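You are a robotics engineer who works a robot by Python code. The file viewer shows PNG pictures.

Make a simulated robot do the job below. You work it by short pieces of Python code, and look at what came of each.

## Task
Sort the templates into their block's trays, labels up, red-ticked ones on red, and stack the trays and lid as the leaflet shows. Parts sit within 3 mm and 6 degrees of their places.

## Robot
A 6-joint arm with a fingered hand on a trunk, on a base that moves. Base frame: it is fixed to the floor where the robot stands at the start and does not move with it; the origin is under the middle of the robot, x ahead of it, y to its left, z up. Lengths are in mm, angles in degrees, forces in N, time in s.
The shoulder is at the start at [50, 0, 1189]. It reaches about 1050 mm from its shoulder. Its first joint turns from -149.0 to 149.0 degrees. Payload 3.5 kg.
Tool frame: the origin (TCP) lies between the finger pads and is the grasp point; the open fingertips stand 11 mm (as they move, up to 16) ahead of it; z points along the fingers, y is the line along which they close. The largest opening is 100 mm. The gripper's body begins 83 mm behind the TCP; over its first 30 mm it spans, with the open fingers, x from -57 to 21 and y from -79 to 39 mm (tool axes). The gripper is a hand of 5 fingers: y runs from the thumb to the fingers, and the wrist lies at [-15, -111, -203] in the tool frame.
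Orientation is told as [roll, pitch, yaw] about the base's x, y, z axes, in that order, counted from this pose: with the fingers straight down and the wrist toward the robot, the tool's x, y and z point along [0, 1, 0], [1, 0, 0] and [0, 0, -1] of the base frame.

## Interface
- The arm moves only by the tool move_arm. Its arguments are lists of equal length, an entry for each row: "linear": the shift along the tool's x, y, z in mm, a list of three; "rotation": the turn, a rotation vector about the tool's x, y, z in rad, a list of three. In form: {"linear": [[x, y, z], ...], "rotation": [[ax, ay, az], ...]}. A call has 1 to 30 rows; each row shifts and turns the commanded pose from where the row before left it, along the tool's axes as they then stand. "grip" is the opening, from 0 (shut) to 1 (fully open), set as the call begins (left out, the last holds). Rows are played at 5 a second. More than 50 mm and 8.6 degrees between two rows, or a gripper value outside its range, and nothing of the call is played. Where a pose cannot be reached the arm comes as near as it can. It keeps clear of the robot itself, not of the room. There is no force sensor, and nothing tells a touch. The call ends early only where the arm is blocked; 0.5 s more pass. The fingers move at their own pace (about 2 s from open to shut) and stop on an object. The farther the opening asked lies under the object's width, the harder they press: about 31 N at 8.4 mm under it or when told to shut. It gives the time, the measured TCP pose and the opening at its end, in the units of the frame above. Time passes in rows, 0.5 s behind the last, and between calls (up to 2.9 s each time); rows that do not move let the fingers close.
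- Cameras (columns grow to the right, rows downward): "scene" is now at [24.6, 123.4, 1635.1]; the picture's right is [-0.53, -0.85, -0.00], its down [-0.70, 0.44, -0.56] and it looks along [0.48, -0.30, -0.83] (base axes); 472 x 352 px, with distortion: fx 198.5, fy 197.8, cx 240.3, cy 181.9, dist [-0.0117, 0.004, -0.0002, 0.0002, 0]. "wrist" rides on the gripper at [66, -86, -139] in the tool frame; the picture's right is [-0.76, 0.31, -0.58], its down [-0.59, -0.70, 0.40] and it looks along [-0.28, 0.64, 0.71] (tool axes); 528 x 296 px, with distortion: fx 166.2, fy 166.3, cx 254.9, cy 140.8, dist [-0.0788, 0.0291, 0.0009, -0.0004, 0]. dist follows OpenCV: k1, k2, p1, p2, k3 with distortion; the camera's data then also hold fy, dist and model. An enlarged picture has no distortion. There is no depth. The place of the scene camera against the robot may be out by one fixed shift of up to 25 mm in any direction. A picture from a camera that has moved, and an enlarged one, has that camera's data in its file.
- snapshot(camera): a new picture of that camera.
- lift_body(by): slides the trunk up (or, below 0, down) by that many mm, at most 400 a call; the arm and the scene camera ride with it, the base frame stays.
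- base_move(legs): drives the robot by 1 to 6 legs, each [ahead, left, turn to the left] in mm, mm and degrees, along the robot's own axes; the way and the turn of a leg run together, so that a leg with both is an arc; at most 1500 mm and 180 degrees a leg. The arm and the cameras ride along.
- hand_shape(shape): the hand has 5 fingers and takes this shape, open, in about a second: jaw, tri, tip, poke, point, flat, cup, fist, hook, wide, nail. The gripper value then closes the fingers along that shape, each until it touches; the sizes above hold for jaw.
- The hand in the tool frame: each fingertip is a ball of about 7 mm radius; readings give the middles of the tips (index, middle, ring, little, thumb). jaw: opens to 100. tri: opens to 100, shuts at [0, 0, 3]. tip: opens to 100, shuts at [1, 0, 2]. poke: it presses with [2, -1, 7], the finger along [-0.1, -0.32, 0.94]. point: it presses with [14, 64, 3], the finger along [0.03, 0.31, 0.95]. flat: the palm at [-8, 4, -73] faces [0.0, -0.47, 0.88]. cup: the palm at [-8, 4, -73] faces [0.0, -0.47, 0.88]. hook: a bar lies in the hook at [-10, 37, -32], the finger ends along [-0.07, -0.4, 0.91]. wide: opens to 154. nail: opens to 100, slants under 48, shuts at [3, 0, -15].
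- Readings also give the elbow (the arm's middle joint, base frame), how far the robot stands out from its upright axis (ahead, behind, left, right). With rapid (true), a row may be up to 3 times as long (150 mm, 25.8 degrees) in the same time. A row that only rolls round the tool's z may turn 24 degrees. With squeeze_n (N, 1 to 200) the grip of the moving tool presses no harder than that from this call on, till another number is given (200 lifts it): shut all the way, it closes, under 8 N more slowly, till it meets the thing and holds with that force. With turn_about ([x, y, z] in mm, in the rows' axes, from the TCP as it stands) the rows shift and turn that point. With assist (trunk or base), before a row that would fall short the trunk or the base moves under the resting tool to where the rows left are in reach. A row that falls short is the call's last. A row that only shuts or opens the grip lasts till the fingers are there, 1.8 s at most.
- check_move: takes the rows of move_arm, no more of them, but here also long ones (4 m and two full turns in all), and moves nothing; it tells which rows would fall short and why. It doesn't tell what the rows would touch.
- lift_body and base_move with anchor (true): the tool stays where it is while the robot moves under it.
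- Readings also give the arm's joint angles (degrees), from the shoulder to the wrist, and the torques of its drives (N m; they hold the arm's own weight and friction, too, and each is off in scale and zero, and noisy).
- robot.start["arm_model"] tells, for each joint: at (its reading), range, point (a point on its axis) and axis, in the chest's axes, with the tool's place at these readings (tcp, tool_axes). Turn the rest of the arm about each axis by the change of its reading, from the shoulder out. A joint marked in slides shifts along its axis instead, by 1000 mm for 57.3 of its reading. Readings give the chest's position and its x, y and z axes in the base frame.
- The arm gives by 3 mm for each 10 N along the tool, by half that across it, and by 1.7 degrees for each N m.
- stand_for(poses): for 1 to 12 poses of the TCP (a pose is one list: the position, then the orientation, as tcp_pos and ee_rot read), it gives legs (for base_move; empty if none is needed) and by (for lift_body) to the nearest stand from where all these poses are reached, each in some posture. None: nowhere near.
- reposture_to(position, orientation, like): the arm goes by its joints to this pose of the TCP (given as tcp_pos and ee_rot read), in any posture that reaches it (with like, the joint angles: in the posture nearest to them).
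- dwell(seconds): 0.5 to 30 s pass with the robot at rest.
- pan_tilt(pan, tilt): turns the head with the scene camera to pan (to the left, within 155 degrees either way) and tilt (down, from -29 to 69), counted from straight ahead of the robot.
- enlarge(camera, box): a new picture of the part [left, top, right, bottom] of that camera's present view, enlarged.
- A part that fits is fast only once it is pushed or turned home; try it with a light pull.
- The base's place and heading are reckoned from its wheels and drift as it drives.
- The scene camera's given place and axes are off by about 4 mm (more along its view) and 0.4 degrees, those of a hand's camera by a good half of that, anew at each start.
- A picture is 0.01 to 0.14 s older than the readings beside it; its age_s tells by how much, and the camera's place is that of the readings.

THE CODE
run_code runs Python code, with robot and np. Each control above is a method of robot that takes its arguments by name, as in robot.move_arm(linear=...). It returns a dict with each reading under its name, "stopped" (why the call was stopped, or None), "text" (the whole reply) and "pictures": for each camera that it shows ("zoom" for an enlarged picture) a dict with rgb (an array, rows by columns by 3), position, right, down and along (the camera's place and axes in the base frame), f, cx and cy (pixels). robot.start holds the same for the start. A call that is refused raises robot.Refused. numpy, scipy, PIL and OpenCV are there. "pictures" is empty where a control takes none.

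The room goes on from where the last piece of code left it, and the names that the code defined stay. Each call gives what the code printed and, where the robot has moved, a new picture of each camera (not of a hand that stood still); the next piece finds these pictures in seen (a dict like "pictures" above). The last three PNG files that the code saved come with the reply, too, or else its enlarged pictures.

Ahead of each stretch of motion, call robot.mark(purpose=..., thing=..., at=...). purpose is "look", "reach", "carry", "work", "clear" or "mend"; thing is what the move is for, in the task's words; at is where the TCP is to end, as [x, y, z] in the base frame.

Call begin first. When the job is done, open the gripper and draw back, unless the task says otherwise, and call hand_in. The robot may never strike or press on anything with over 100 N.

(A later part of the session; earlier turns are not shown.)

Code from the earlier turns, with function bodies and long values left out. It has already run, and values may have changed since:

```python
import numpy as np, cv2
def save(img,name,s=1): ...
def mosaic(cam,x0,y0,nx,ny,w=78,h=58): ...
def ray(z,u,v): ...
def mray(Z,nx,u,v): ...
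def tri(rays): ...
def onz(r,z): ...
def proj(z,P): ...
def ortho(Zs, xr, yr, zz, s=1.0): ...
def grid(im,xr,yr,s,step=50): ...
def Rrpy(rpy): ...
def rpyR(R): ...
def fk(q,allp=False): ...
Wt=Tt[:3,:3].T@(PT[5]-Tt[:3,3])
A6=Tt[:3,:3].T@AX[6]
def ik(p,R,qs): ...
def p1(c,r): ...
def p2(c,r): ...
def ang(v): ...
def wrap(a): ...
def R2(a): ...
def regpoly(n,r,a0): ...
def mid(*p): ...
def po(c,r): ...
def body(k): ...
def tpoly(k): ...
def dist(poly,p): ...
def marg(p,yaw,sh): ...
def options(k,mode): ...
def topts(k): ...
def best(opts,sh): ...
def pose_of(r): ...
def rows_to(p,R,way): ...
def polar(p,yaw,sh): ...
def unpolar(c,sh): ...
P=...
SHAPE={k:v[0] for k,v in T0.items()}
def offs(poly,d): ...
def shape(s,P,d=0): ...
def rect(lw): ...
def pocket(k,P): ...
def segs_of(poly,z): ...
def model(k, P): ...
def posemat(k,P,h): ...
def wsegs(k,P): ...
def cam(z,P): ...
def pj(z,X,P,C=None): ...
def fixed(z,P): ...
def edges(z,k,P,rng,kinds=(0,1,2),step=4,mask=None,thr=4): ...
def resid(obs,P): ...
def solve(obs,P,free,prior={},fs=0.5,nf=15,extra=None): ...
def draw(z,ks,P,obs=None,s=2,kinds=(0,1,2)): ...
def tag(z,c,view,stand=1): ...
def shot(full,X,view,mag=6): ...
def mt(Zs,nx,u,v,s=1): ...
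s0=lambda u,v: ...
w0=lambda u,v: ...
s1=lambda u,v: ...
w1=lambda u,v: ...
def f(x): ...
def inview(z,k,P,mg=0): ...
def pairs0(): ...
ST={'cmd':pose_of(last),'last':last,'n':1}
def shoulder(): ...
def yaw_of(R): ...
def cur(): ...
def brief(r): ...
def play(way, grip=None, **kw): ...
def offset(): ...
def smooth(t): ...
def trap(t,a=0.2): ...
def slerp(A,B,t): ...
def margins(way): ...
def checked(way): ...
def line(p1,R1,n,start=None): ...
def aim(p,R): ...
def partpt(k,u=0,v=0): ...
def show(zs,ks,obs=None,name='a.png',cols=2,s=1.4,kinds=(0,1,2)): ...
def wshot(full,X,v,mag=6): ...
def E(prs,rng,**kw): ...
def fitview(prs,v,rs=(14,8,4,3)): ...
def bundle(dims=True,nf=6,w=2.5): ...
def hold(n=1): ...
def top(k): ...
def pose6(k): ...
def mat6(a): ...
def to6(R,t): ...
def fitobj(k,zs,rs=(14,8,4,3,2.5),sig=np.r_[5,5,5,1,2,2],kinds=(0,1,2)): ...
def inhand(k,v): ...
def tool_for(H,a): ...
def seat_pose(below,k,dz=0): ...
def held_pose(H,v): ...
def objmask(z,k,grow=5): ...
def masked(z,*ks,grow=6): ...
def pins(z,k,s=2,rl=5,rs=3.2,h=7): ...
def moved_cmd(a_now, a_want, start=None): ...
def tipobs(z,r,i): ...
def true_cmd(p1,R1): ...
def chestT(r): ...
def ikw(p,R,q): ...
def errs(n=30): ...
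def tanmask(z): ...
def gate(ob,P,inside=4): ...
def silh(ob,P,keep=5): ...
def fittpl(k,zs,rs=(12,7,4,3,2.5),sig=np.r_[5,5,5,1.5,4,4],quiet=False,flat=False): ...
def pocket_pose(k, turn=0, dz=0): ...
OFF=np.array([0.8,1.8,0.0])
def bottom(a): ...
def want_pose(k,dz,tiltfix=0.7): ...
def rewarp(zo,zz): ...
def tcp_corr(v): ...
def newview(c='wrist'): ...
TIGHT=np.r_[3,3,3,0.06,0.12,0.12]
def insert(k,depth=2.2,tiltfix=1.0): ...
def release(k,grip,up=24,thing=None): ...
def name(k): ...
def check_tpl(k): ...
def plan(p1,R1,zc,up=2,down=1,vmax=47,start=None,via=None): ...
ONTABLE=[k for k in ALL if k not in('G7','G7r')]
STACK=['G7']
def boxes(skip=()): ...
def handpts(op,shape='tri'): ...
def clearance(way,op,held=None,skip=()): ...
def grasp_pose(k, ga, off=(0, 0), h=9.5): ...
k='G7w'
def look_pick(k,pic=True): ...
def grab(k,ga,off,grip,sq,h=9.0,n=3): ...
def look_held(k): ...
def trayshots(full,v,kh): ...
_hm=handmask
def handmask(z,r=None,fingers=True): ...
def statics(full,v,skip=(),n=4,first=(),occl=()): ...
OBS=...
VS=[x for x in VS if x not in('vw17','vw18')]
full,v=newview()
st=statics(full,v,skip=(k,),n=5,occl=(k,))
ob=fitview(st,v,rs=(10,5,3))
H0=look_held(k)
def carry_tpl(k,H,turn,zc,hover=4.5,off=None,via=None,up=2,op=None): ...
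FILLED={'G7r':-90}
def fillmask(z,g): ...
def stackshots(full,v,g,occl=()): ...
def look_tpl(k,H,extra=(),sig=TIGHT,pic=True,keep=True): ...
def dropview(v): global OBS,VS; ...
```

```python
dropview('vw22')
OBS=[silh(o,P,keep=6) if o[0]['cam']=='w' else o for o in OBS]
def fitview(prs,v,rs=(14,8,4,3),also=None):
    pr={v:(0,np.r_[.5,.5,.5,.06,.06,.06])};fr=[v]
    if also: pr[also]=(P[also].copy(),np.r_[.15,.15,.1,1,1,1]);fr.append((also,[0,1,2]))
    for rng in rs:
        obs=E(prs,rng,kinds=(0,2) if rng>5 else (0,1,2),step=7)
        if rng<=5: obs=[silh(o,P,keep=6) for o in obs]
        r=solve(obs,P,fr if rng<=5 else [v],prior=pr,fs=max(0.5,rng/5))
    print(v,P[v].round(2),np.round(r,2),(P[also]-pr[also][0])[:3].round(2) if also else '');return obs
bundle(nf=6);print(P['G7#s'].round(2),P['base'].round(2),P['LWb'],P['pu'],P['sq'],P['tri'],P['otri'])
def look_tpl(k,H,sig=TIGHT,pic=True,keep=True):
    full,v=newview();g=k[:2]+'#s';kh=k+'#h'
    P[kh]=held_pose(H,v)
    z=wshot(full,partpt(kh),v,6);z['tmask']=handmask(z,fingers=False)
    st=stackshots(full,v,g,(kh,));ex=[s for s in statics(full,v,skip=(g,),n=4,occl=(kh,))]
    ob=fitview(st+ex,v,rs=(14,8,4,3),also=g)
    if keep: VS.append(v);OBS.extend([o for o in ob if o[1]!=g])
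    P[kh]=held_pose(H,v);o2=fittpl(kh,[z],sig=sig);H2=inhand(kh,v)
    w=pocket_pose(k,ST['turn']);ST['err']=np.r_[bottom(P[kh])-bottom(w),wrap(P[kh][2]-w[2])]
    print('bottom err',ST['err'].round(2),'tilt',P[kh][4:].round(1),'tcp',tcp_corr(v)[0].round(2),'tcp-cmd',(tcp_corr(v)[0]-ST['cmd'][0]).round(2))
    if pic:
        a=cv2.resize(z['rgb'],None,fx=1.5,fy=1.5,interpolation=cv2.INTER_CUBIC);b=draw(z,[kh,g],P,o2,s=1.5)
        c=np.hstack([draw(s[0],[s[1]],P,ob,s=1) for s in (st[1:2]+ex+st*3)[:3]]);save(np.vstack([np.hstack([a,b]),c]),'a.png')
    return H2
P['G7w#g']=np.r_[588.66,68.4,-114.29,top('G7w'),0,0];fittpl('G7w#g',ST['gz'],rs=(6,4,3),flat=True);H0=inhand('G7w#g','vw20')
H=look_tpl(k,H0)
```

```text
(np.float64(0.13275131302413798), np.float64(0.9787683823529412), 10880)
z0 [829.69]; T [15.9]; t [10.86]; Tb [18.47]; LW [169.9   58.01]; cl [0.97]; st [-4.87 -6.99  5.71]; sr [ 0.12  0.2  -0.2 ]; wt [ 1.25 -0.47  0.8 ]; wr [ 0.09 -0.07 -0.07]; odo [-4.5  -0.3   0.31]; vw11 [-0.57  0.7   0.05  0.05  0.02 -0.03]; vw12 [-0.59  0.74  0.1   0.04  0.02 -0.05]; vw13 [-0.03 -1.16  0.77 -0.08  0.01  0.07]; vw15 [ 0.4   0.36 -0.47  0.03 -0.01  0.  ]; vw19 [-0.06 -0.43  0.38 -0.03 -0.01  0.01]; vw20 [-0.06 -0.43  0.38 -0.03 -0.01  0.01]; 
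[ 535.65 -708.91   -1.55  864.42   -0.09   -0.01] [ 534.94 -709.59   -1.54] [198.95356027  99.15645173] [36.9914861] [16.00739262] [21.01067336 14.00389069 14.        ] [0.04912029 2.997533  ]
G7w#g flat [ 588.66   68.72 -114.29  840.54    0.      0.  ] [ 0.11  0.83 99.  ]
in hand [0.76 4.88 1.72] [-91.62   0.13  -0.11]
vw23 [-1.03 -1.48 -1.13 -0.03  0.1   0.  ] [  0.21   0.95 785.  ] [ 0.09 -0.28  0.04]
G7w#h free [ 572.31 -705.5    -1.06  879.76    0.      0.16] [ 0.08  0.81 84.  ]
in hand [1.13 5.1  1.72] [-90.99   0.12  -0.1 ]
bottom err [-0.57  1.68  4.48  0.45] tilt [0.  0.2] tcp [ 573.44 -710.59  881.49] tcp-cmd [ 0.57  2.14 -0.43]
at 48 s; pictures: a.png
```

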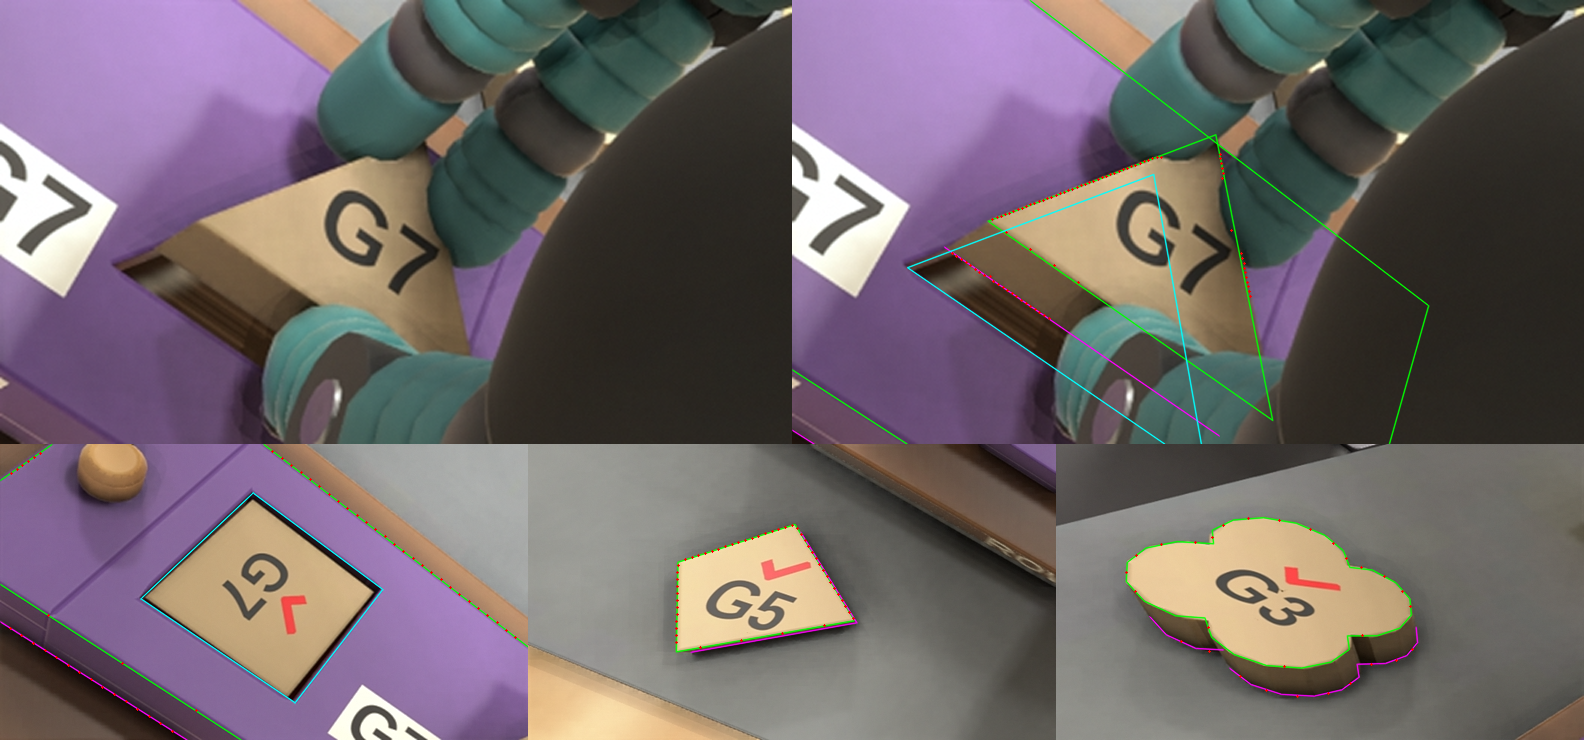

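```python
insert(k,2.2)
H=look_tpl(k,H,keep=False)
```

```text
t 48.5 tcp [574.7, -711.8, 875.6] [0.0, 0.1, 89.9] open 17.6 tips [[9.1, 17.8, 3.8], [-9.4, 14.2, 2.3], [0.0, -14.7, 3.2]] q [34.3, 82.0, 0.0, 17.4, 30.7, -102.8, -122.7] 
vw24 [ 0.32  0.57 -0.96  0.03  0.11 -0.  ] [  0.18   0.95 723.  ] [ 0.02 -0.05  0.01]
G7w#h free [ 572.32 -707.35   -1.2   873.79    0.      0.13] [ 0.13  0.84 77.  ]
in hand [1.11 5.24 1.72] [-91.13   0.1   -0.08]
bottom err [-0.57 -0.12 -1.48  0.31] tilt [0.  0.1] tcp [ 573.42 -712.58  875.52] tcp-cmd [0.06 1.85 0.28]
at 49 s; pictures: scene, wrist, a.png
```

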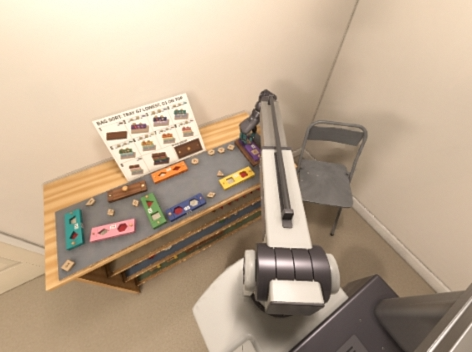

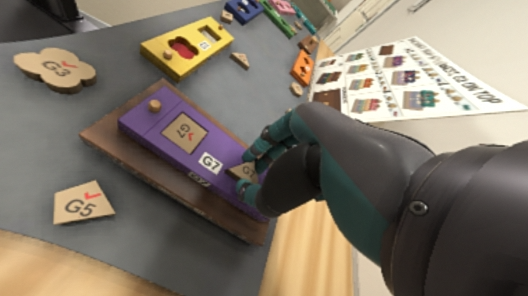

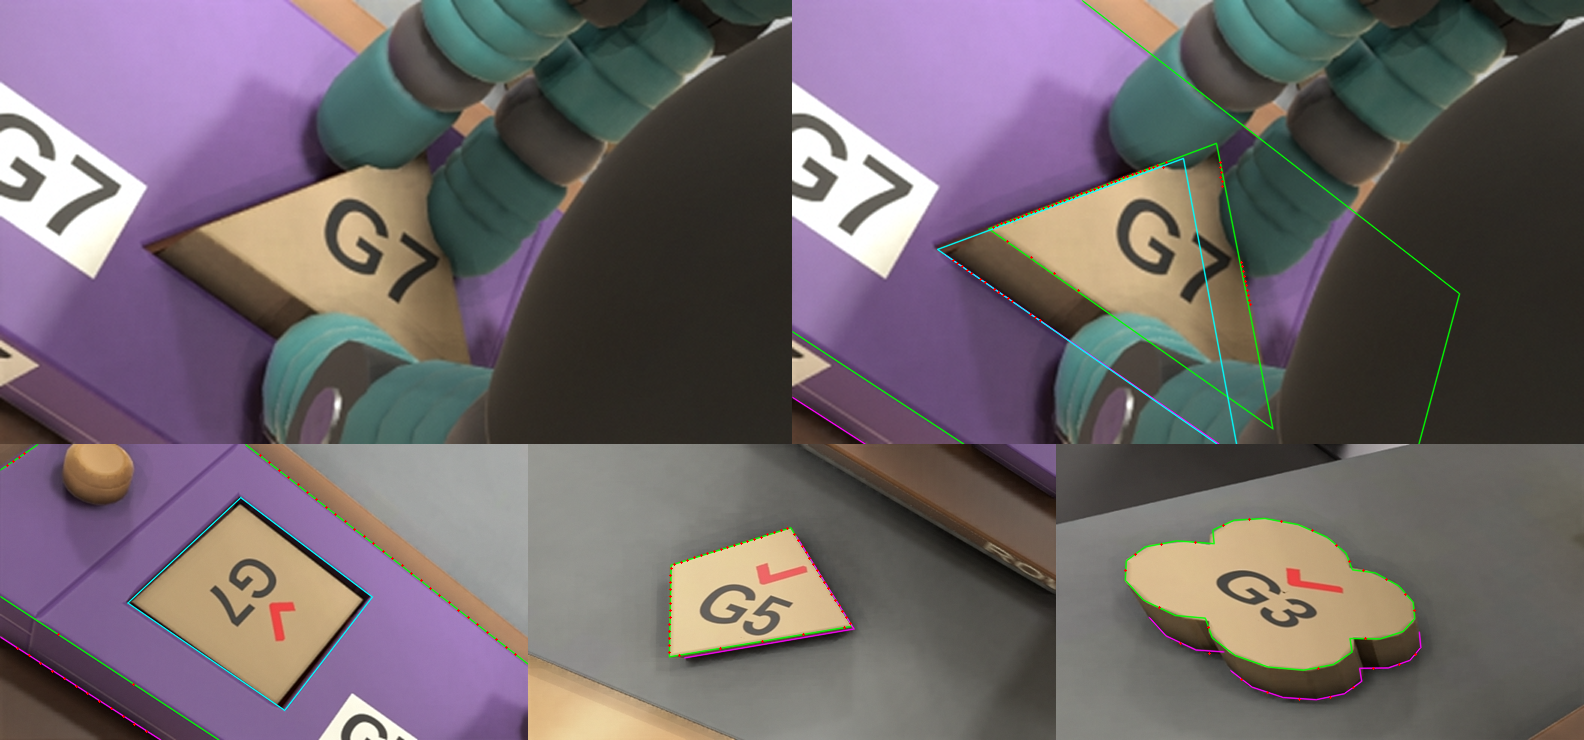

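```python
def check_tpl(k):
    full,v=newview();g=k[:2]+'#s';ks=k+'#s';FILLED[k]=ST['turn']
    st=stackshots(full,v,g)+statics(full,v,skip=(g,),n=3)
    fitview(st,v,rs=(12,6,4,3),also=g);P[ks]=pocket_pose(k,ST['turn'],-P['t'][0]-0.5);z=wshot(full,partpt(ks),v,5)
    save(np.hstack([cv2.resize(z['rgb'],None,fx=1.5,fy=1.5,interpolation=cv2.INTER_CUBIC),draw(z,[ks,g],P,s=1.5,kinds=(0,))]),'c.png')
release(k,0.33)
check_tpl(k)
```

```text
t 50.4 tcp [573.6, -710.6, 898.9] [-0.1, 0.1, 89.9] open 35.5 tips [[9.3, 24.7, 3.8], [-8.2, 23.6, 3.5], [0.5, -24.9, 3.3]] q [34.3, 83.6, 0.0, 17.2, 30.9, -104.2, -121.9] 
vw25 [-0.97  0.53 -1.1  -0.03  0.06 -0.  ] [  0.18   0.95 678.  ] [-0.01  0.01 -0.03]
at 50 s; pictures: scene, wrist, c.png
```

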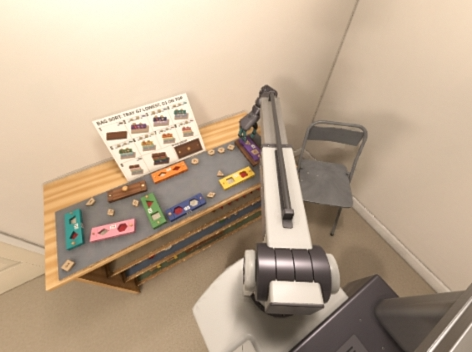

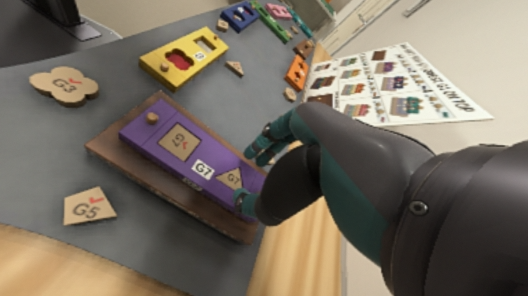

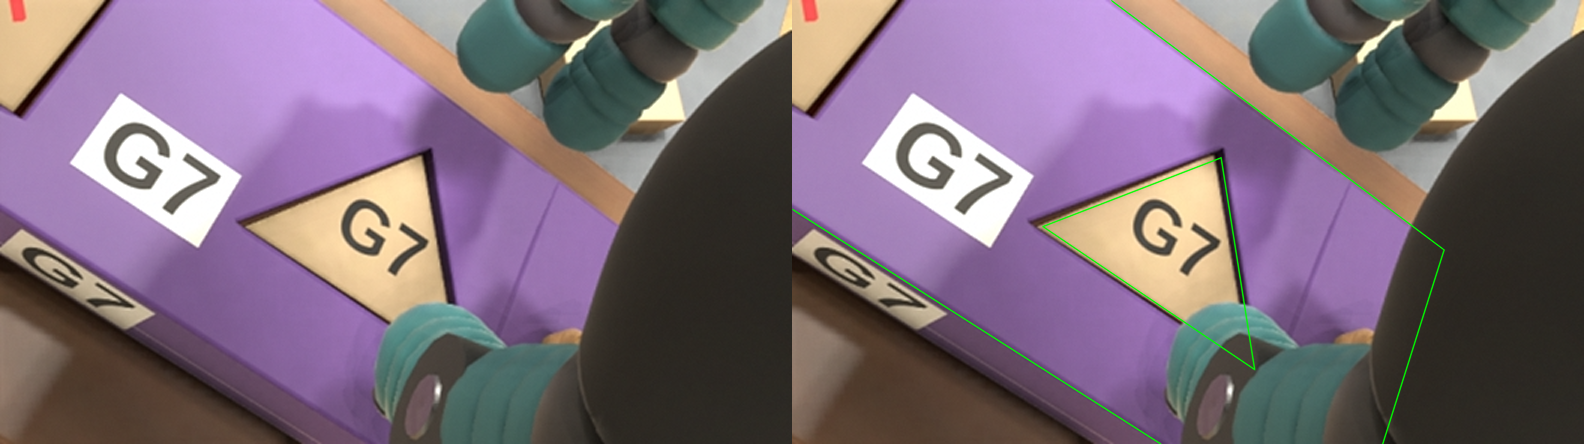

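```python
def j5_of(p,R):
    w=p+R@Wt-shoulder();return np.degrees(np.arccos(w@(R@A6)/np.linalg.norm(w)))
def capz(way,lim=114.2):
    out=[]
    for p,R in way:
        p=p.copy()
        while j5_of(p,R)>lim: p[2]-=0.5
        out.append((p,R))
    return out
def tray_grasp(k,ga,h=10): 
    a=P[k];Rg=Rrpy([0,0,a[2]+ga]);return np.r_[a[:2],P['z0'][0]+h+3.6]+Rg@[0,1.5,0],Rg
k='G6';tgt,Rg=tray_grasp(k,-90);print(tgt,yaw_of(Rg),j5_of(tgt,Rg))
way=checked(capz(plan(tgt+[0,0,19]-OFF,Rg,zc=900,up=0,down=0)));print(np.array([np.r_[w[0],yaw_of(w[1])] for w in way]).round());clearance(way,76)
Hn=(Rg.T@mat6(pose6(k))[0],Rg.T@(mat6(pose6(k))[1]-tgt))
p1_,R1_=tool_for(Hn,seat_pose('G7#s','G6',13))
w2=capz(plan(p1_-OFF,R1_,zc=912,up=2,down=1,start=(tgt-OFF,Rg)));print(margins(w2));print(np.array([np.r_[w[0],yaw_of(w[1])] for w in w2]).round())
sv=ST['cmd'];ST['cmd']=(tgt-OFF,Rg);clearance(w2,53,held=(k,Hn),skip=(k,));ST['cmd']=sv
```

```text
[ 401.06410974 -274.63344173  843.28640115] -179.3543253560216 112.36325015225329
rows 13 reach 589..772 j5 114.2 rel 168 | every row is in reach
[[ 569. -704.  900.   92.]
 [ 556. -671.  900.   99.]
 [ 541. -632.  900.  107.]
 [ 525. -593.  900.  115.]
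 [ 510. -554.  900.  123.]
 [ 495. -515.  900.  131.]
 [ 479. -476.  889.  139.]
 [ 464. -437.  880.  147.]
 [ 448. -398.  874.  155.]
 [ 433. -359.  869.  164.]
 [ 417. -319.  866.  172.]
 [ 405. -287.  864.  178.]
 [ 400. -276.  862. -179.]]
clear . 24G7#s 24G7#s . . . . . 18G6pin 8G6pin 9G6 10G6 14G6
rows 37 reach 497..620 j5 114.2 rel 168
[[ 400. -276.  857. -179.]
 [ 400. -276.  863. -179.]
 [ 401. -280.  865.  178.]
 [ 405. -291.  874.  171.]
 [ 409. -305.  887.  163.]
 [ 413. -318.  904.  154.]
 [ 417. -332.  912.  146.]
 [ 422. -346.  912.  138.]
 [ 426. -359.  912.  129.]
 [ 430. -373.  912.  121.]
 [ 434. -386.  912.  112.]
 [ 438. -400.  912.  104.]
 [ 442. -413.  912.   95.]
 [ 447. -427.  912.   87.]
 [ 451. -440.  912.   78.]
 [ 455. -454.  912.   70.]
 [ 459. -467.  912.   61.]
 [ 463. -481.  912.   53.]
 [ 468. -495.  912.   45.]
 [ 478. -511.  912.   36.]
 [ 488. -527.  912.   28.]
 [ 496. -542.  912.   19.]
 [ 502. -557.  912.   11.]
 [ 507. -571.  912.    2.]
 [ 511. -584.  912.   -6.]
 [ 512. -596.  912.  -15.]
 [ 511. -607.  912.  -23.]
 [ 507. -617.  912.  -32.]
 [ 509. -630.  912.  -40.]
 [ 514. -643.  912.  -48.]
 [ 518. -657.  912.  -57.]
 [ 522. -671.  912.  -65.]
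 [ 526. -684.  912.  -74.]
 [ 530. -698.  911.  -82.]
 [ 534. -709.  904.  -89.]
 [ 535. -713.  895.  -92.]
 [ 535. -713.  891.  -92.]]
clear 15G4 15G4 17G4 17G2w . . . . . . . . . . . . . . . . . . . . . . . . . . . . . . 20G7#spin 12G7#spin 8G7#spin
at 50 s; pictures: scene, wrist
```

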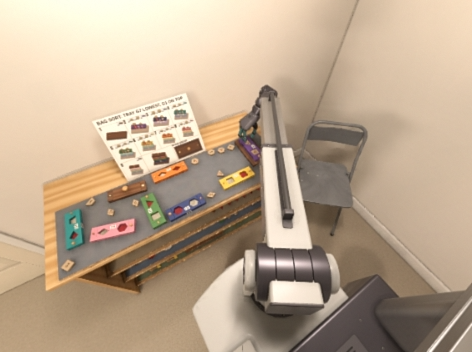

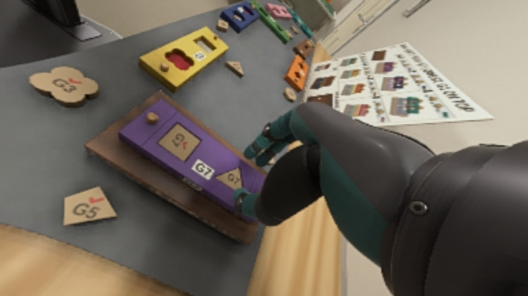

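```python
robot.mark(purpose='reach',thing='tray G6',at=tgt.round(1).tolist())
play(way,grip=0.76)
look_pick(k)
```

```text
t 53.5 tcp [401.1, -272.9, 864.6] [0.2, 0.1, -179.4] open 73.0 tips [[8.7, 44.9, 3.5], [-9.1, 44.7, 3.6], [0.2, -46.3, 2.9]] q [-12.8, 78.1, 0.0, 6.4, 8.0, -114.2, -166.6] 
vw26 [ 1.12 -0.06  0.51  0.07 -0.03  0.05] [  0.33   0.8  433.  ] 
G6 [ 402.46 -274.59  -89.41] [  0.38   0.71 421.  ]
G6 [ 402.46 -274.59  -89.41] moved [-0.11  0.03 -0.05] tcp-cmd [-0.17  1.59  1.35]
at 54 s; pictures: scene, wrist, a.png
```

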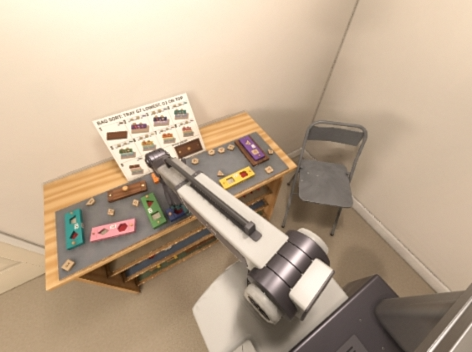

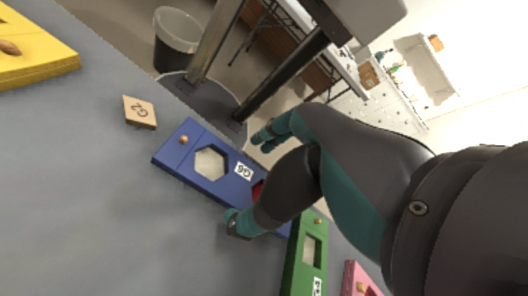

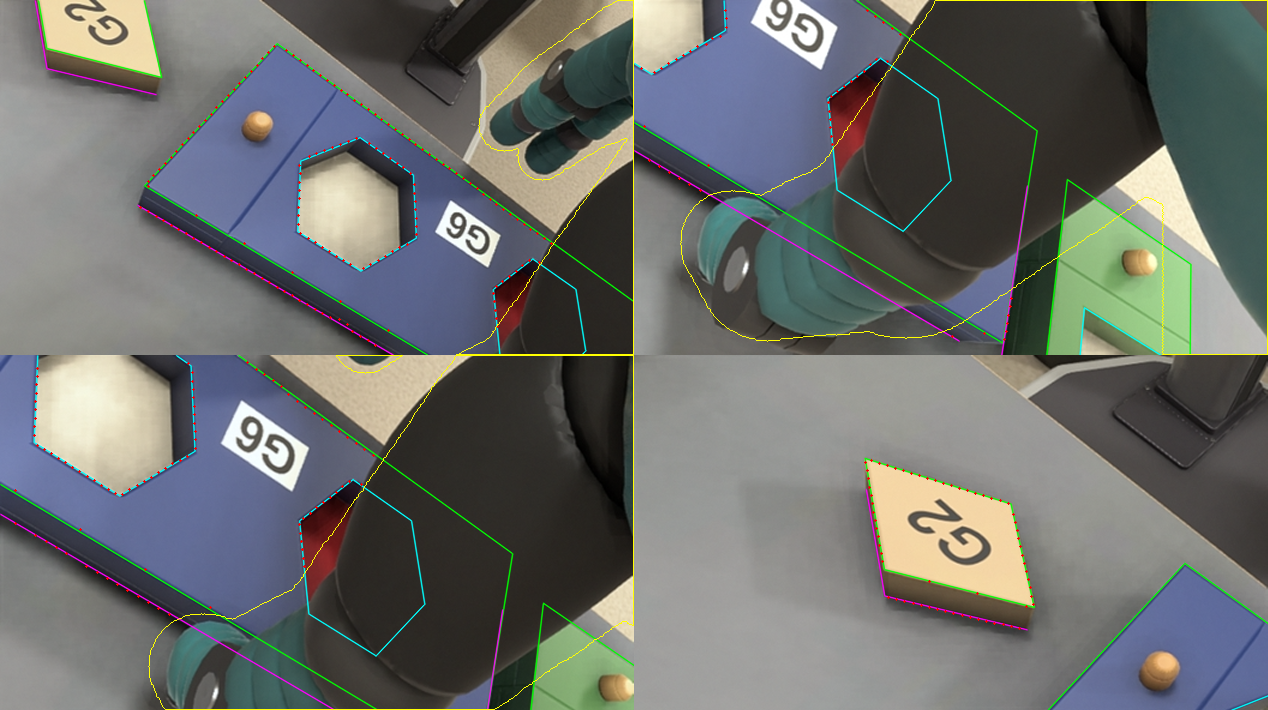

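```python
def fitobj(k,zs,rs=(14,8,4,3,2.5),sig=np.r_[5,5,5,1,2,2],flat=False,quiet=False):
    m=P[k].copy()
    for rng in rs:
        obs=E([(z,k) for z in zs],rng,kinds=(0,2) if rng>5 else (0,1,2),step=5)
        if rng<=5: obs=[silh(o,P,keep=6) for o in obs]
        r=solve(obs,P,[k if rng<6 and not flat else (k,[0,1,2])],prior={k:(m,sig[:len(m)])},fs=max(0.4,rng/6))
    if not quiet: print(k,P[k].round(2),np.round(r,2))
    return obs
def look_held(k):
    full,v=newview();st=statics(full,v,skip=(k,),n=4,occl=(k,));ob=fitview(st,v,rs=(10,5,3));VS.append(v);OBS.extend(ob)
    kh=k+'#h';P[kh]=pose6(k)
    if k in SHAPE:
        zs=[wshot(full,partpt(kh),v,6)];zs[0]['tmask']=handmask(zs[0],fingers=False)
        o2=fittpl(kh,zs,rs=(16,10,6,4,3),flat=True);Hh=inhand(kh,v)
        P[k+'#f']=P[kh].copy();fittpl(k+'#f',zs,rs=(4,3))
        save(np.hstack([cv2.resize(zs[0]['rgb'],None,fx=1.5,fy=1.5,interpolation=cv2.INTER_CUBIC),draw(zs[0],[kh],P,o2,s=1.5)]),'a.png')
    else:
        zs=trayshots(full,v,kh);o2=fitobj(kh,zs,flat=True);Hh=inhand(kh,v);show(zs,[kh],o2,s=1.2)
        P[k+'#f']=P[kh].copy();fitobj(k+'#f',zs,rs=(4,3));ST['Hf']=inhand(k+'#f',v)
    ST['gz']=zs;print('moved',(P[kh]-pose6(k)).round(2),'tcp',tcp_corr(v)[0].round(2));return Hh
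def grab_tray(k,ga,grip=0.74,sq=15,h=10):
    tgt,Rg=tray_grasp(k,ga,h)
    play(line(*true_cmd(tgt,Rg),3))
    play(hold(1),grip=0,squeeze_n=sq)
    return look_held(k)
H0=grab_tray(k,-90)
```

```text
t 55.2 tcp [401.6, -274.8, 843.0] [-0.2, -0.3, -179.6] open 73.0 tips [[8.7, 44.9, 3.5], [-9.1, 44.7, 3.6], [0.2, -46.3, 2.9]] q [-12.6, 76.1, 0.0, 6.8, 8.1, -112.6, -167.1] 
t 56.5 tcp [401.4, -274.7, 843.0] [-0.2, -0.3, -179.6] open 55.8 tips [[9.6, 32.0, 3.7], [-9.2, 31.6, 3.8], [0.1, -40.1, 2.9]] q [-12.6, 76.1, 0.0, 6.8, 8.1, -112.6, -167.1] 
vw27 [-0.63 -0.65 -0.48 -0.01  0.01  0.01] [ 0.28  1.   58.  ] 
G6#h [ 405.38 -274.52  -89.24  845.59    0.      0.  ] [  0.41   0.8  511.  ]
in hand [-0.76 -3.92 -3.11] [90.32  0.05  0.34]
G6#f [ 405.49 -274.52  -89.3   845.79    0.14    0.17] [  0.3    0.84 509.  ]
in hand [-0.76 -4.02 -3.32] [90.27 -0.09  0.18]
moved [2.93 0.07 0.16 0.   0.   0.  ] tcp [ 401.45 -275.31  842.5 ]
at 57 s; pictures: scene, wrist, a.png
```

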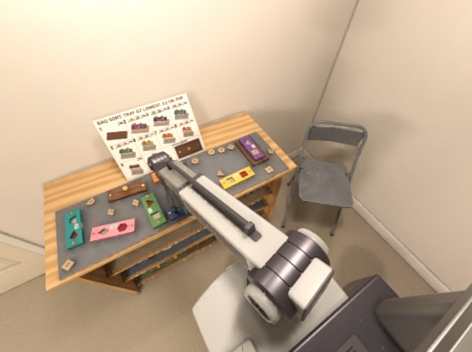

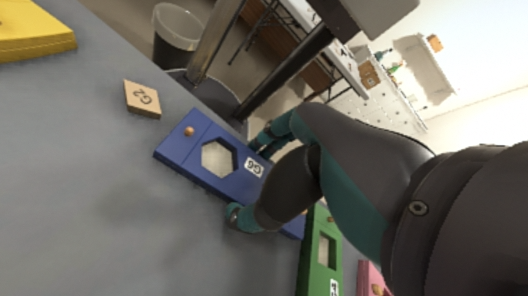

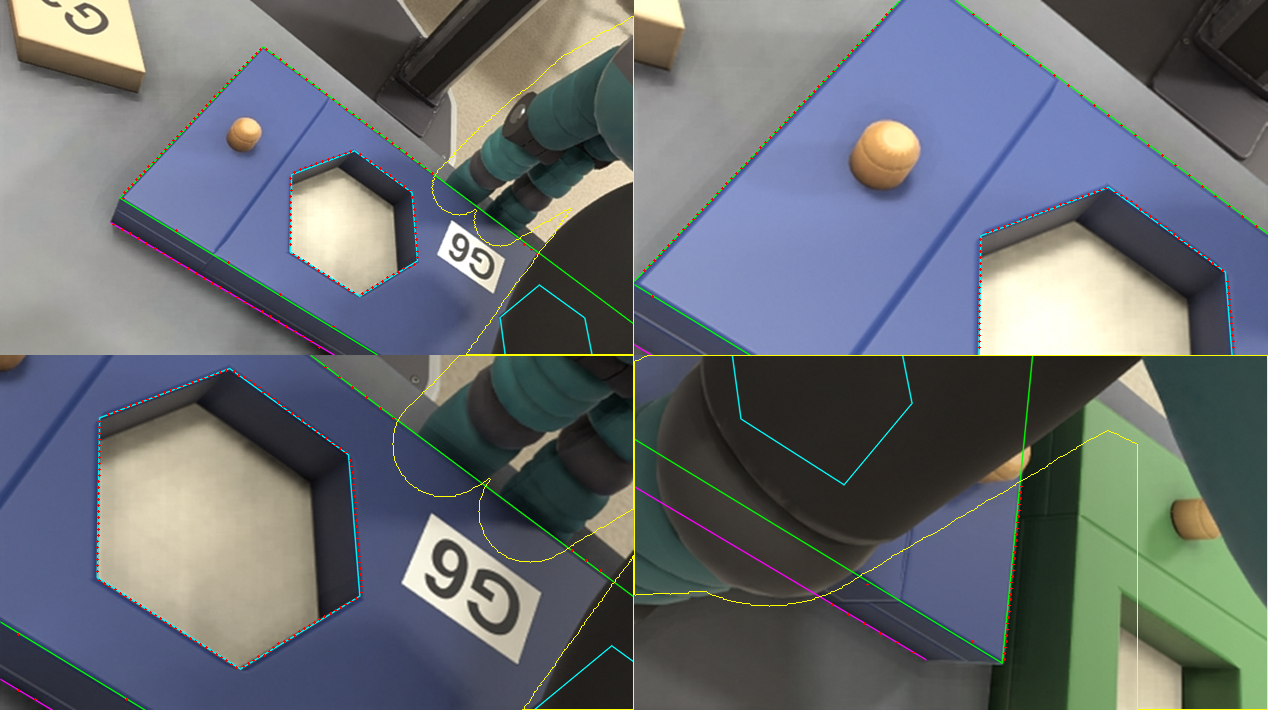

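```python
def below(k): return (STACK[-1]+'#s')
def carry_tray(k,H,zc,hover=12,off=None,via=None,up=2):
    ONTABLE.remove(k) if k in ONTABLE else None
    p1,R1=tool_for(H,seat_pose(below(k),k,hover))
    way=checked(capz(plan(p1-(OFF if off is None else np.array(off)),R1,zc=max(zc,p1[2]+20),up=up,down=1,via=via)))
    cl=clearance(way,ST['last']['opening'],held=(k,H));print('yaw',round(yaw_of(way[0][1])),'->',round(yaw_of(R1)))
    assert min(c[0] for c in cl[2:-2])>8
    robot.mark(purpose='carry',thing=('tray '+k if k!='lid' else 'lid'),at=(p1-[0,0,hover]).round(1).tolist())
    play(way)
def look_tray(k,H,sig=np.r_[3,3,3,.3,.5,.5],keep=True):
    full,v=newview();g=below(k);kh=k+'#h'
    P[kh]=held_pose(H,v)
    ex=statics(full,v,skip=(g,),n=5,occl=(kh,))
    ob=fitview(ex,v,rs=(14,8,4,3))
    if keep: VS.append(v);OBS.extend(ob)
    P[kh]=held_pose(H,v);zs=trayshots(full,v,kh);o2=fitobj(kh,zs,rs=(8,4,3,2.5),sig=sig);H2=inhand(kh,v)
    w=seat_pose(g,k);a=P[kh];Ro,t=mat6(a);b=t+Ro@[0,0,-16];ST['err']=np.r_[b-np.r_[w[:2],w[3]-16],wrap(a[2]-w[2])]
    print('bottom err',ST['err'].round(2),'tilt',a[4:].round(1),'tcp',tcp_corr(v)[0].round(2),'tcp-cmd',(tcp_corr(v)[0]-ST['cmd'][0]).round(2))
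    zz=wshot(full,partpt(kh),v,2)
    a_=np.hstack([draw(zs[0],[kh,g],P,o2,s=1.5),draw(zs[3],[kh,g],P,o2,s=1.5)]);c=np.hstack([draw(s[0],[s[1]],P,ob,s=1) for s in (ex*3)[:2]]+[zz['rgb']]);save(np.vstack([a_,c]),'a.png')
    return H2
carry_tray(k,H0,912,off=[1,1.8,0])
H=look_tray(k,H0)
```

```text
rows 37 reach 497..623 j5 114.2 rel 168 | every row is in reach
clear 14G4 14G4 16G4 17G2w . . . . . . . . . . . . . . . . . . . . . . . . . . . . . . 20G7#spin 11G7#spin 8G7#spin
yaw -179 -> -92
t 65.1 tcp [536.6, -712.2, 889.8] [-0.3, -0.5, -91.6] open 51.5 tips [[9.0, 30.7, 3.4], [-9.2, 32.0, 3.5], [0.3, -36.0, 2.3]] q [20.3, 81.0, 0.0, 8.2, -37.5, -71.8, 80.5] 
vw28 [ 0.75 -0.55 -1.08 -0.01 -0.04 -0.01] [  0.08   0.98 131.  ] 
G6#h [ 535.85 -711.37   -1.75  891.94   -0.29    0.77] [  0.23   0.88 503.  ]
in hand [-0.51 -1.73 -2.54] [89.86 -0.53  0.23]
bottom err [-0.12 -2.22 11.62 -0.22] tilt [-0.3  0.8] tcp [ 536.29 -713.14  889.41] tcp-cmd [0.91 1.85 0.17]
at 65 s; pictures: scene, wrist, a.png
```

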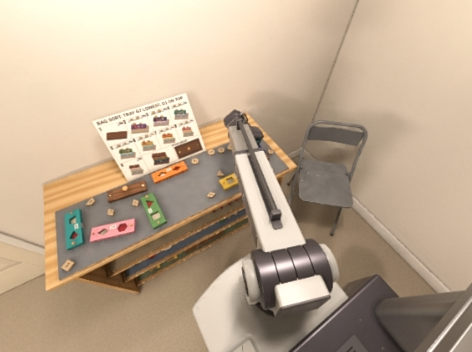

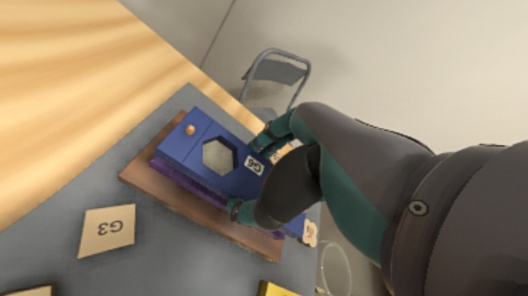

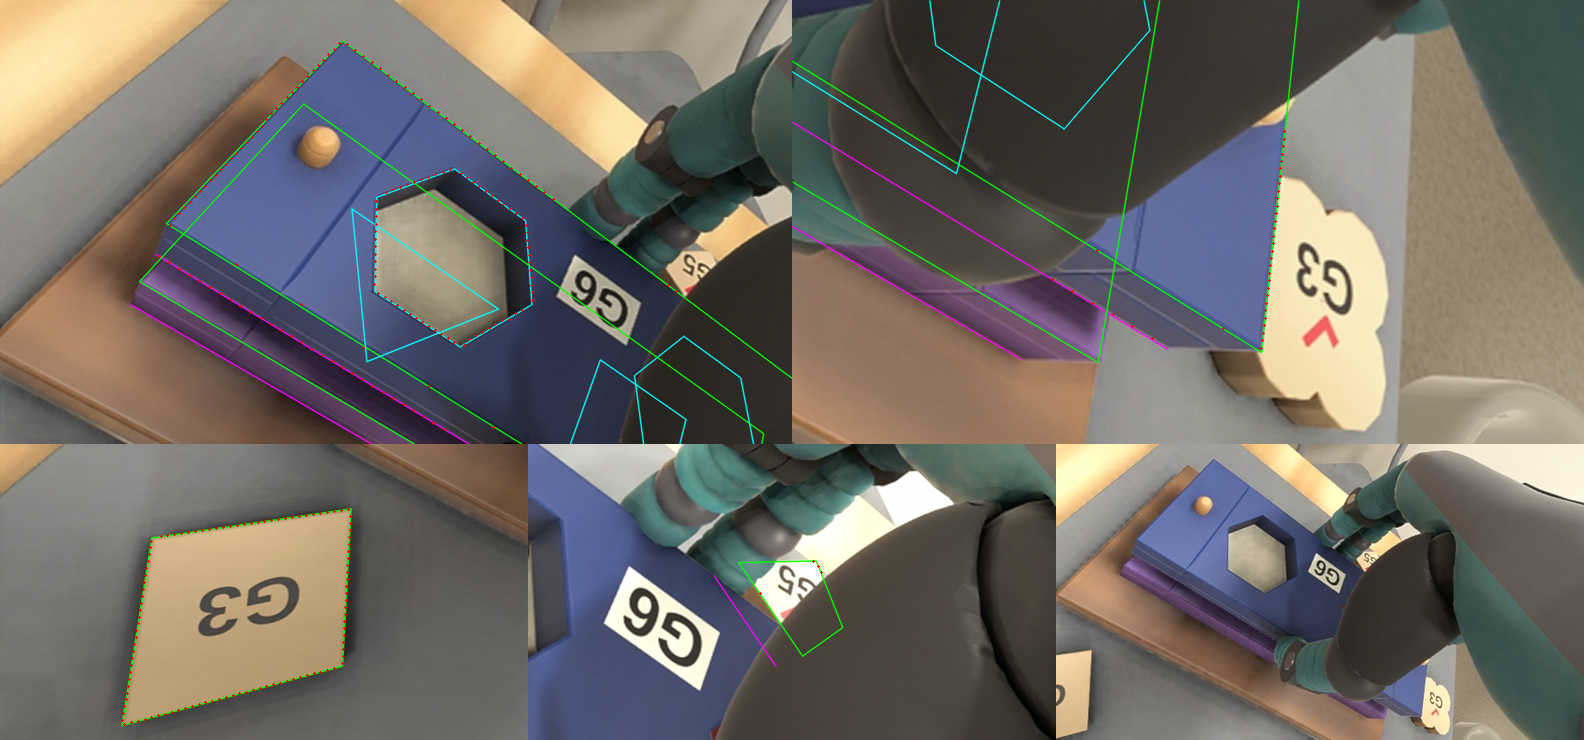

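```python
def baseshots(full,v,occl):
    out=[]
    for u,w in((95,45),(95,-45),(-95,45),(-95,-45),(0,50),(0,-50)):
        X=partpt('base',u,w);uv,ww=proj(full,X)
        if ww>40 and 5<uv[0]<315 and 5<uv[1]<292: out.append((masked(wshot(full,X,v,4),*occl,*[g+'#s' for g in STACK],grow=8),'base'))
    return out
def E(prs,rng,kinds=(0,1,2),**kw): return [edges(z,k,P,rng,mask=z.get('mask'),kinds=(0,) if k=='base' else kinds,**kw) for z,k in prs]
def look_tray(k,H,sig=np.r_[3,3,3,.3,.5,.5],keep=True):
    full,v=newview();g=below(k);kh=k+'#h'
    P[kh]=held_pose(H,v)
    ex=statics(full,v,skip=(g,),n=4,occl=(kh,))+baseshots(full,v,(kh,))
    ob=fitview(ex,v,rs=(14,8,4,3))
    if keep: VS.append(v);OBS.extend(ob)
    P[kh]=held_pose(H,v);zs=trayshots(full,v,kh);o2=fitobj(kh,zs,rs=(12,8,4,3,2.5),sig=sig);H2=inhand(kh,v)
    w=seat_pose(g,k);a=P[kh];Ro,t=mat6(a);b=t+Ro@[0,0,-16];ST['err']=np.r_[b-np.r_[w[:2],w[3]-16],wrap(a[2]-w[2])]
    print('bottom err',ST['err'].round(2),'tilt',a[4:].round(1),'tcp',tcp_corr(v)[0].round(2),'tcp-cmd',(tcp_corr(v)[0]-ST['cmd'][0]).round(2))
    zz=wshot(full,partpt(kh),v,2)
    a_=np.hstack([draw(zs[0],[kh,g],P,o2,s=1.5,kinds=(0,1)),draw(zs[3],[kh,g],P,o2,s=1.5,kinds=(0,1))]);c=np.hstack([draw(s[0],[s[1]],P,ob,s=1) for s in (ex[:1]+ex[-1:])]+[zz['rgb']]);save(np.vstack([a_,c]),'a.png')
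    return H2
def seat_tray(k,press=1.0):
    a=P[k+'#h'];h=ST['err'][2];g=below(k)
    def w(dz):
        x=seat_pose(g,k,dz);b=P['base'];x[:2]=0.5*(x[:2]+b[:2]);x[2]=0.5*(x[2]+b[2]);return x
    c1=moved_cmd(a,w(max(9,h-2)));c2=moved_cmd(a,w(-press))
    play([c1,c1]+line(*c2,3,start=c1))
seat_tray(k)
H=look_tray(k,H,keep=False)
```

```text
t 66.5 tcp [535.6, -712.4, 878.0] [0.7, 0.1, -91.6] open 51.5 tips [[9.0, 30.7, 3.4], [-9.2, 32.0, 3.5], [-0.1, -36.3, 3.0]] q [20.5, 80.0, 0.0, 8.1, -37.0, -70.2, 81.4] 
vw29 [ 0.25 -1.59 -0.24 -0.06 -0.02 -0.07] [  0.24   0.84 164.  ] 
G6#h [ 534.41 -710.23   -1.41  880.26    0.13    0.17] [  0.28   0.85 510.  ]
in hand [-0.74 -1.67 -2.71] [90.25 -0.88  0.18]
bottom err [-1.39 -0.96 -0.06  0.12] tilt [0.1 0.2] tcp [ 535.13 -711.93  877.57] tcp-cmd [0.21 1.1  0.95]
at 67 s; pictures: scene, wrist, a.png
```

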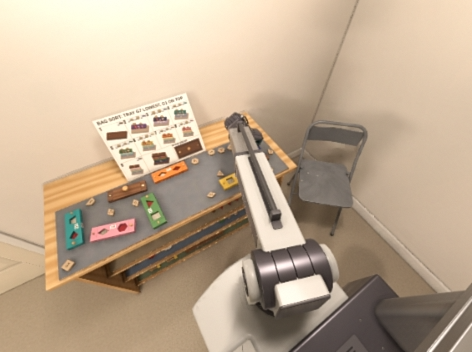

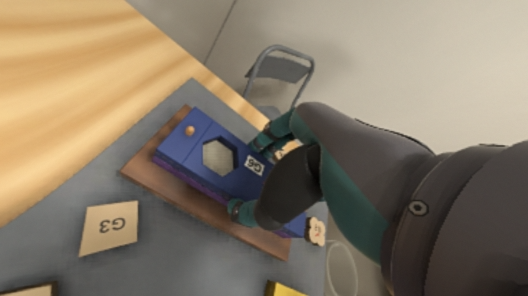

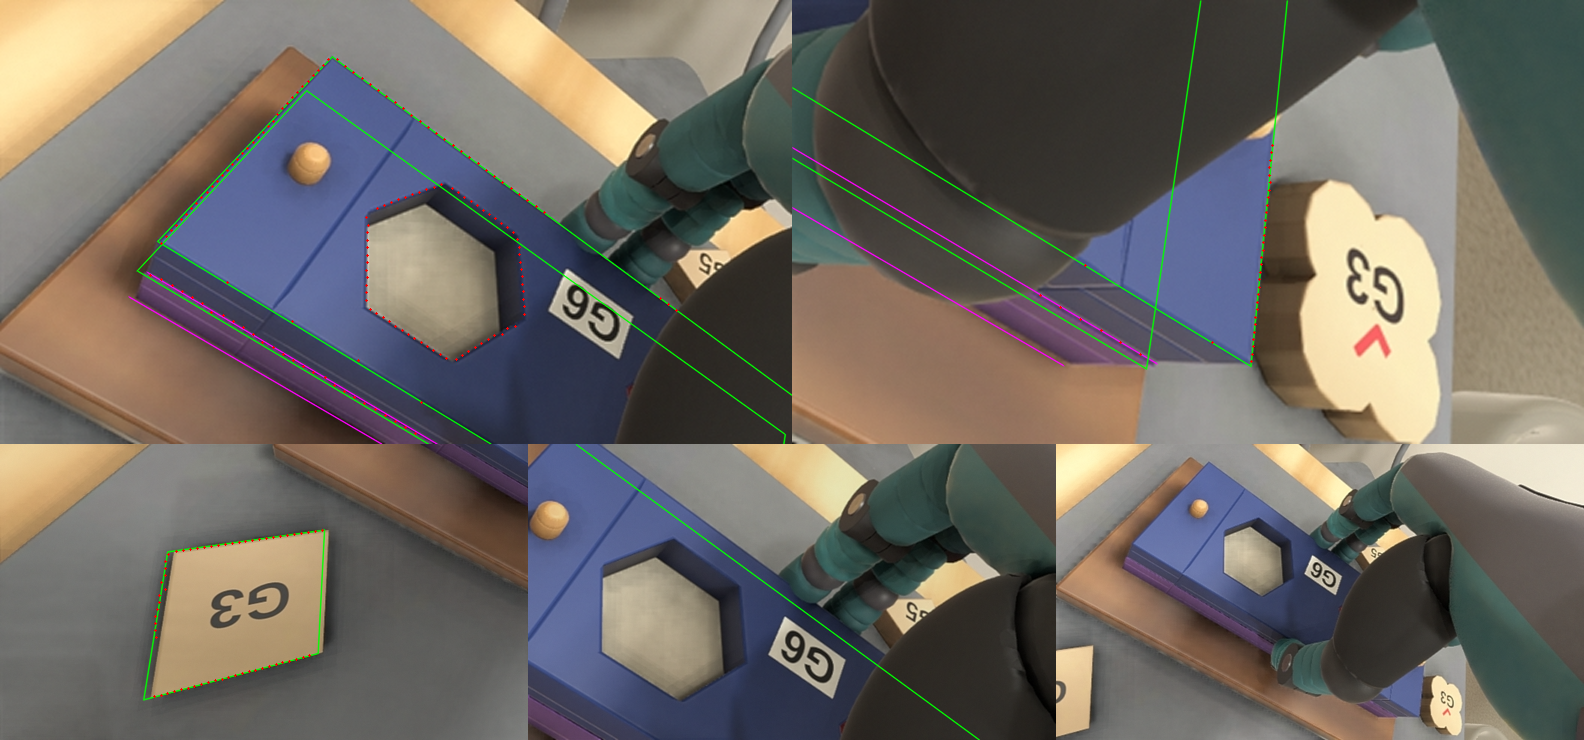

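```python
def E(prs,rng,kinds=(0,1,2),**kw):
    out=[]
    for z,k in prs:
        o=edges(z,k,P,rng,mask=z.get('mask'),kinds=(0,) if k=='base' else kinds,**kw)
        out.append(gate(o,P,3) if k in SHAPE else o)
    return out
_fv=fitview
def fitview(prs,v,rs=(14,8,4,3),also=None):
    # start from the commanded pose plus the last known offset
    lo=ST.get('lo')
    if lo is not None and np.linalg.norm(lo[0]-ST['cmd'][0])<60:
        P[v]=np.zeros(6);P[v][3:]=0;p,R=tcp_corr(v);P[v][:3]=0.7*(ST['cmd'][0]+lo[1]-p)
    ob=_fv(prs,v,rs,also);ST['lo']=(ST['cmd'][0].copy(),tcp_corr(v)[0]-ST['cmd'][0]);return ob
def release_tray(k,grip=0.68,up=30):
    b=seat_pose(below(k),k);P[k+'#s']=np.r_[P[k+'#h'][:3],b[3],0,0];P[k+'#s'][3]=P[below(k)][3]+16
    release(k,grip,up,'tray '+k);STACK.append(k)
def check_tray(k):
    full,v=newview();g=k+'#s';ex=statics(full,v,skip=(g,),n=4)+baseshots(full,v,())
    ob=fitview(ex,v,rs=(10,6,4,3));st=stackshots(full,v,g);zs=[s[0] for s in st]
    o2=fitobj(g,zs,rs=(10,6,4,3),flat=True)
    P[k+'#f']=P[g].copy();fitobj(k+'#f',zs,rs=(4,3));print('off base',(P[g][:3]-P['base']).round(2))
    VS.append(v);OBS.extend(ob)
    show([wshot(full,partpt(g),v,2)]+zs[:1]+[e[0] for e in ex[:2]],[g]+[e[1] for e in ex[:2]],ob+o2,s=1.3,name='c.png')
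ST['lo']=(ST['cmd'][0].copy(),np.array([0.9,1.85,0.2]))
release_tray(k)
check_tray(k)
```

```text
t 68.6 tcp [536.0, -710.8, 908.9] [0.7, 0.1, -91.5] open 70.1 tips [[8.8, 41.5, 2.8], [-8.0, 41.5, 3.8], [-0.9, -42.2, 3.2]] q [20.5, 82.7, 0.0, 7.9, -36.3, -72.4, 79.5] 
vw30 [-0.17  0.02 -0.3   0.04 -0.01 -0.04] [  0.11   0.99 236.  ] 
G6#s [ 535.22 -710.06   -1.28  880.42    0.      0.  ] [  0.43   0.74 760.  ]
G6#f [ 535.39 -709.83   -1.33  880.91    0.12    0.02] [  0.24   0.77 760.  ]
off base [ 0.28 -0.46  0.26]
at 69 s; pictures: scene, wrist, c.png
```

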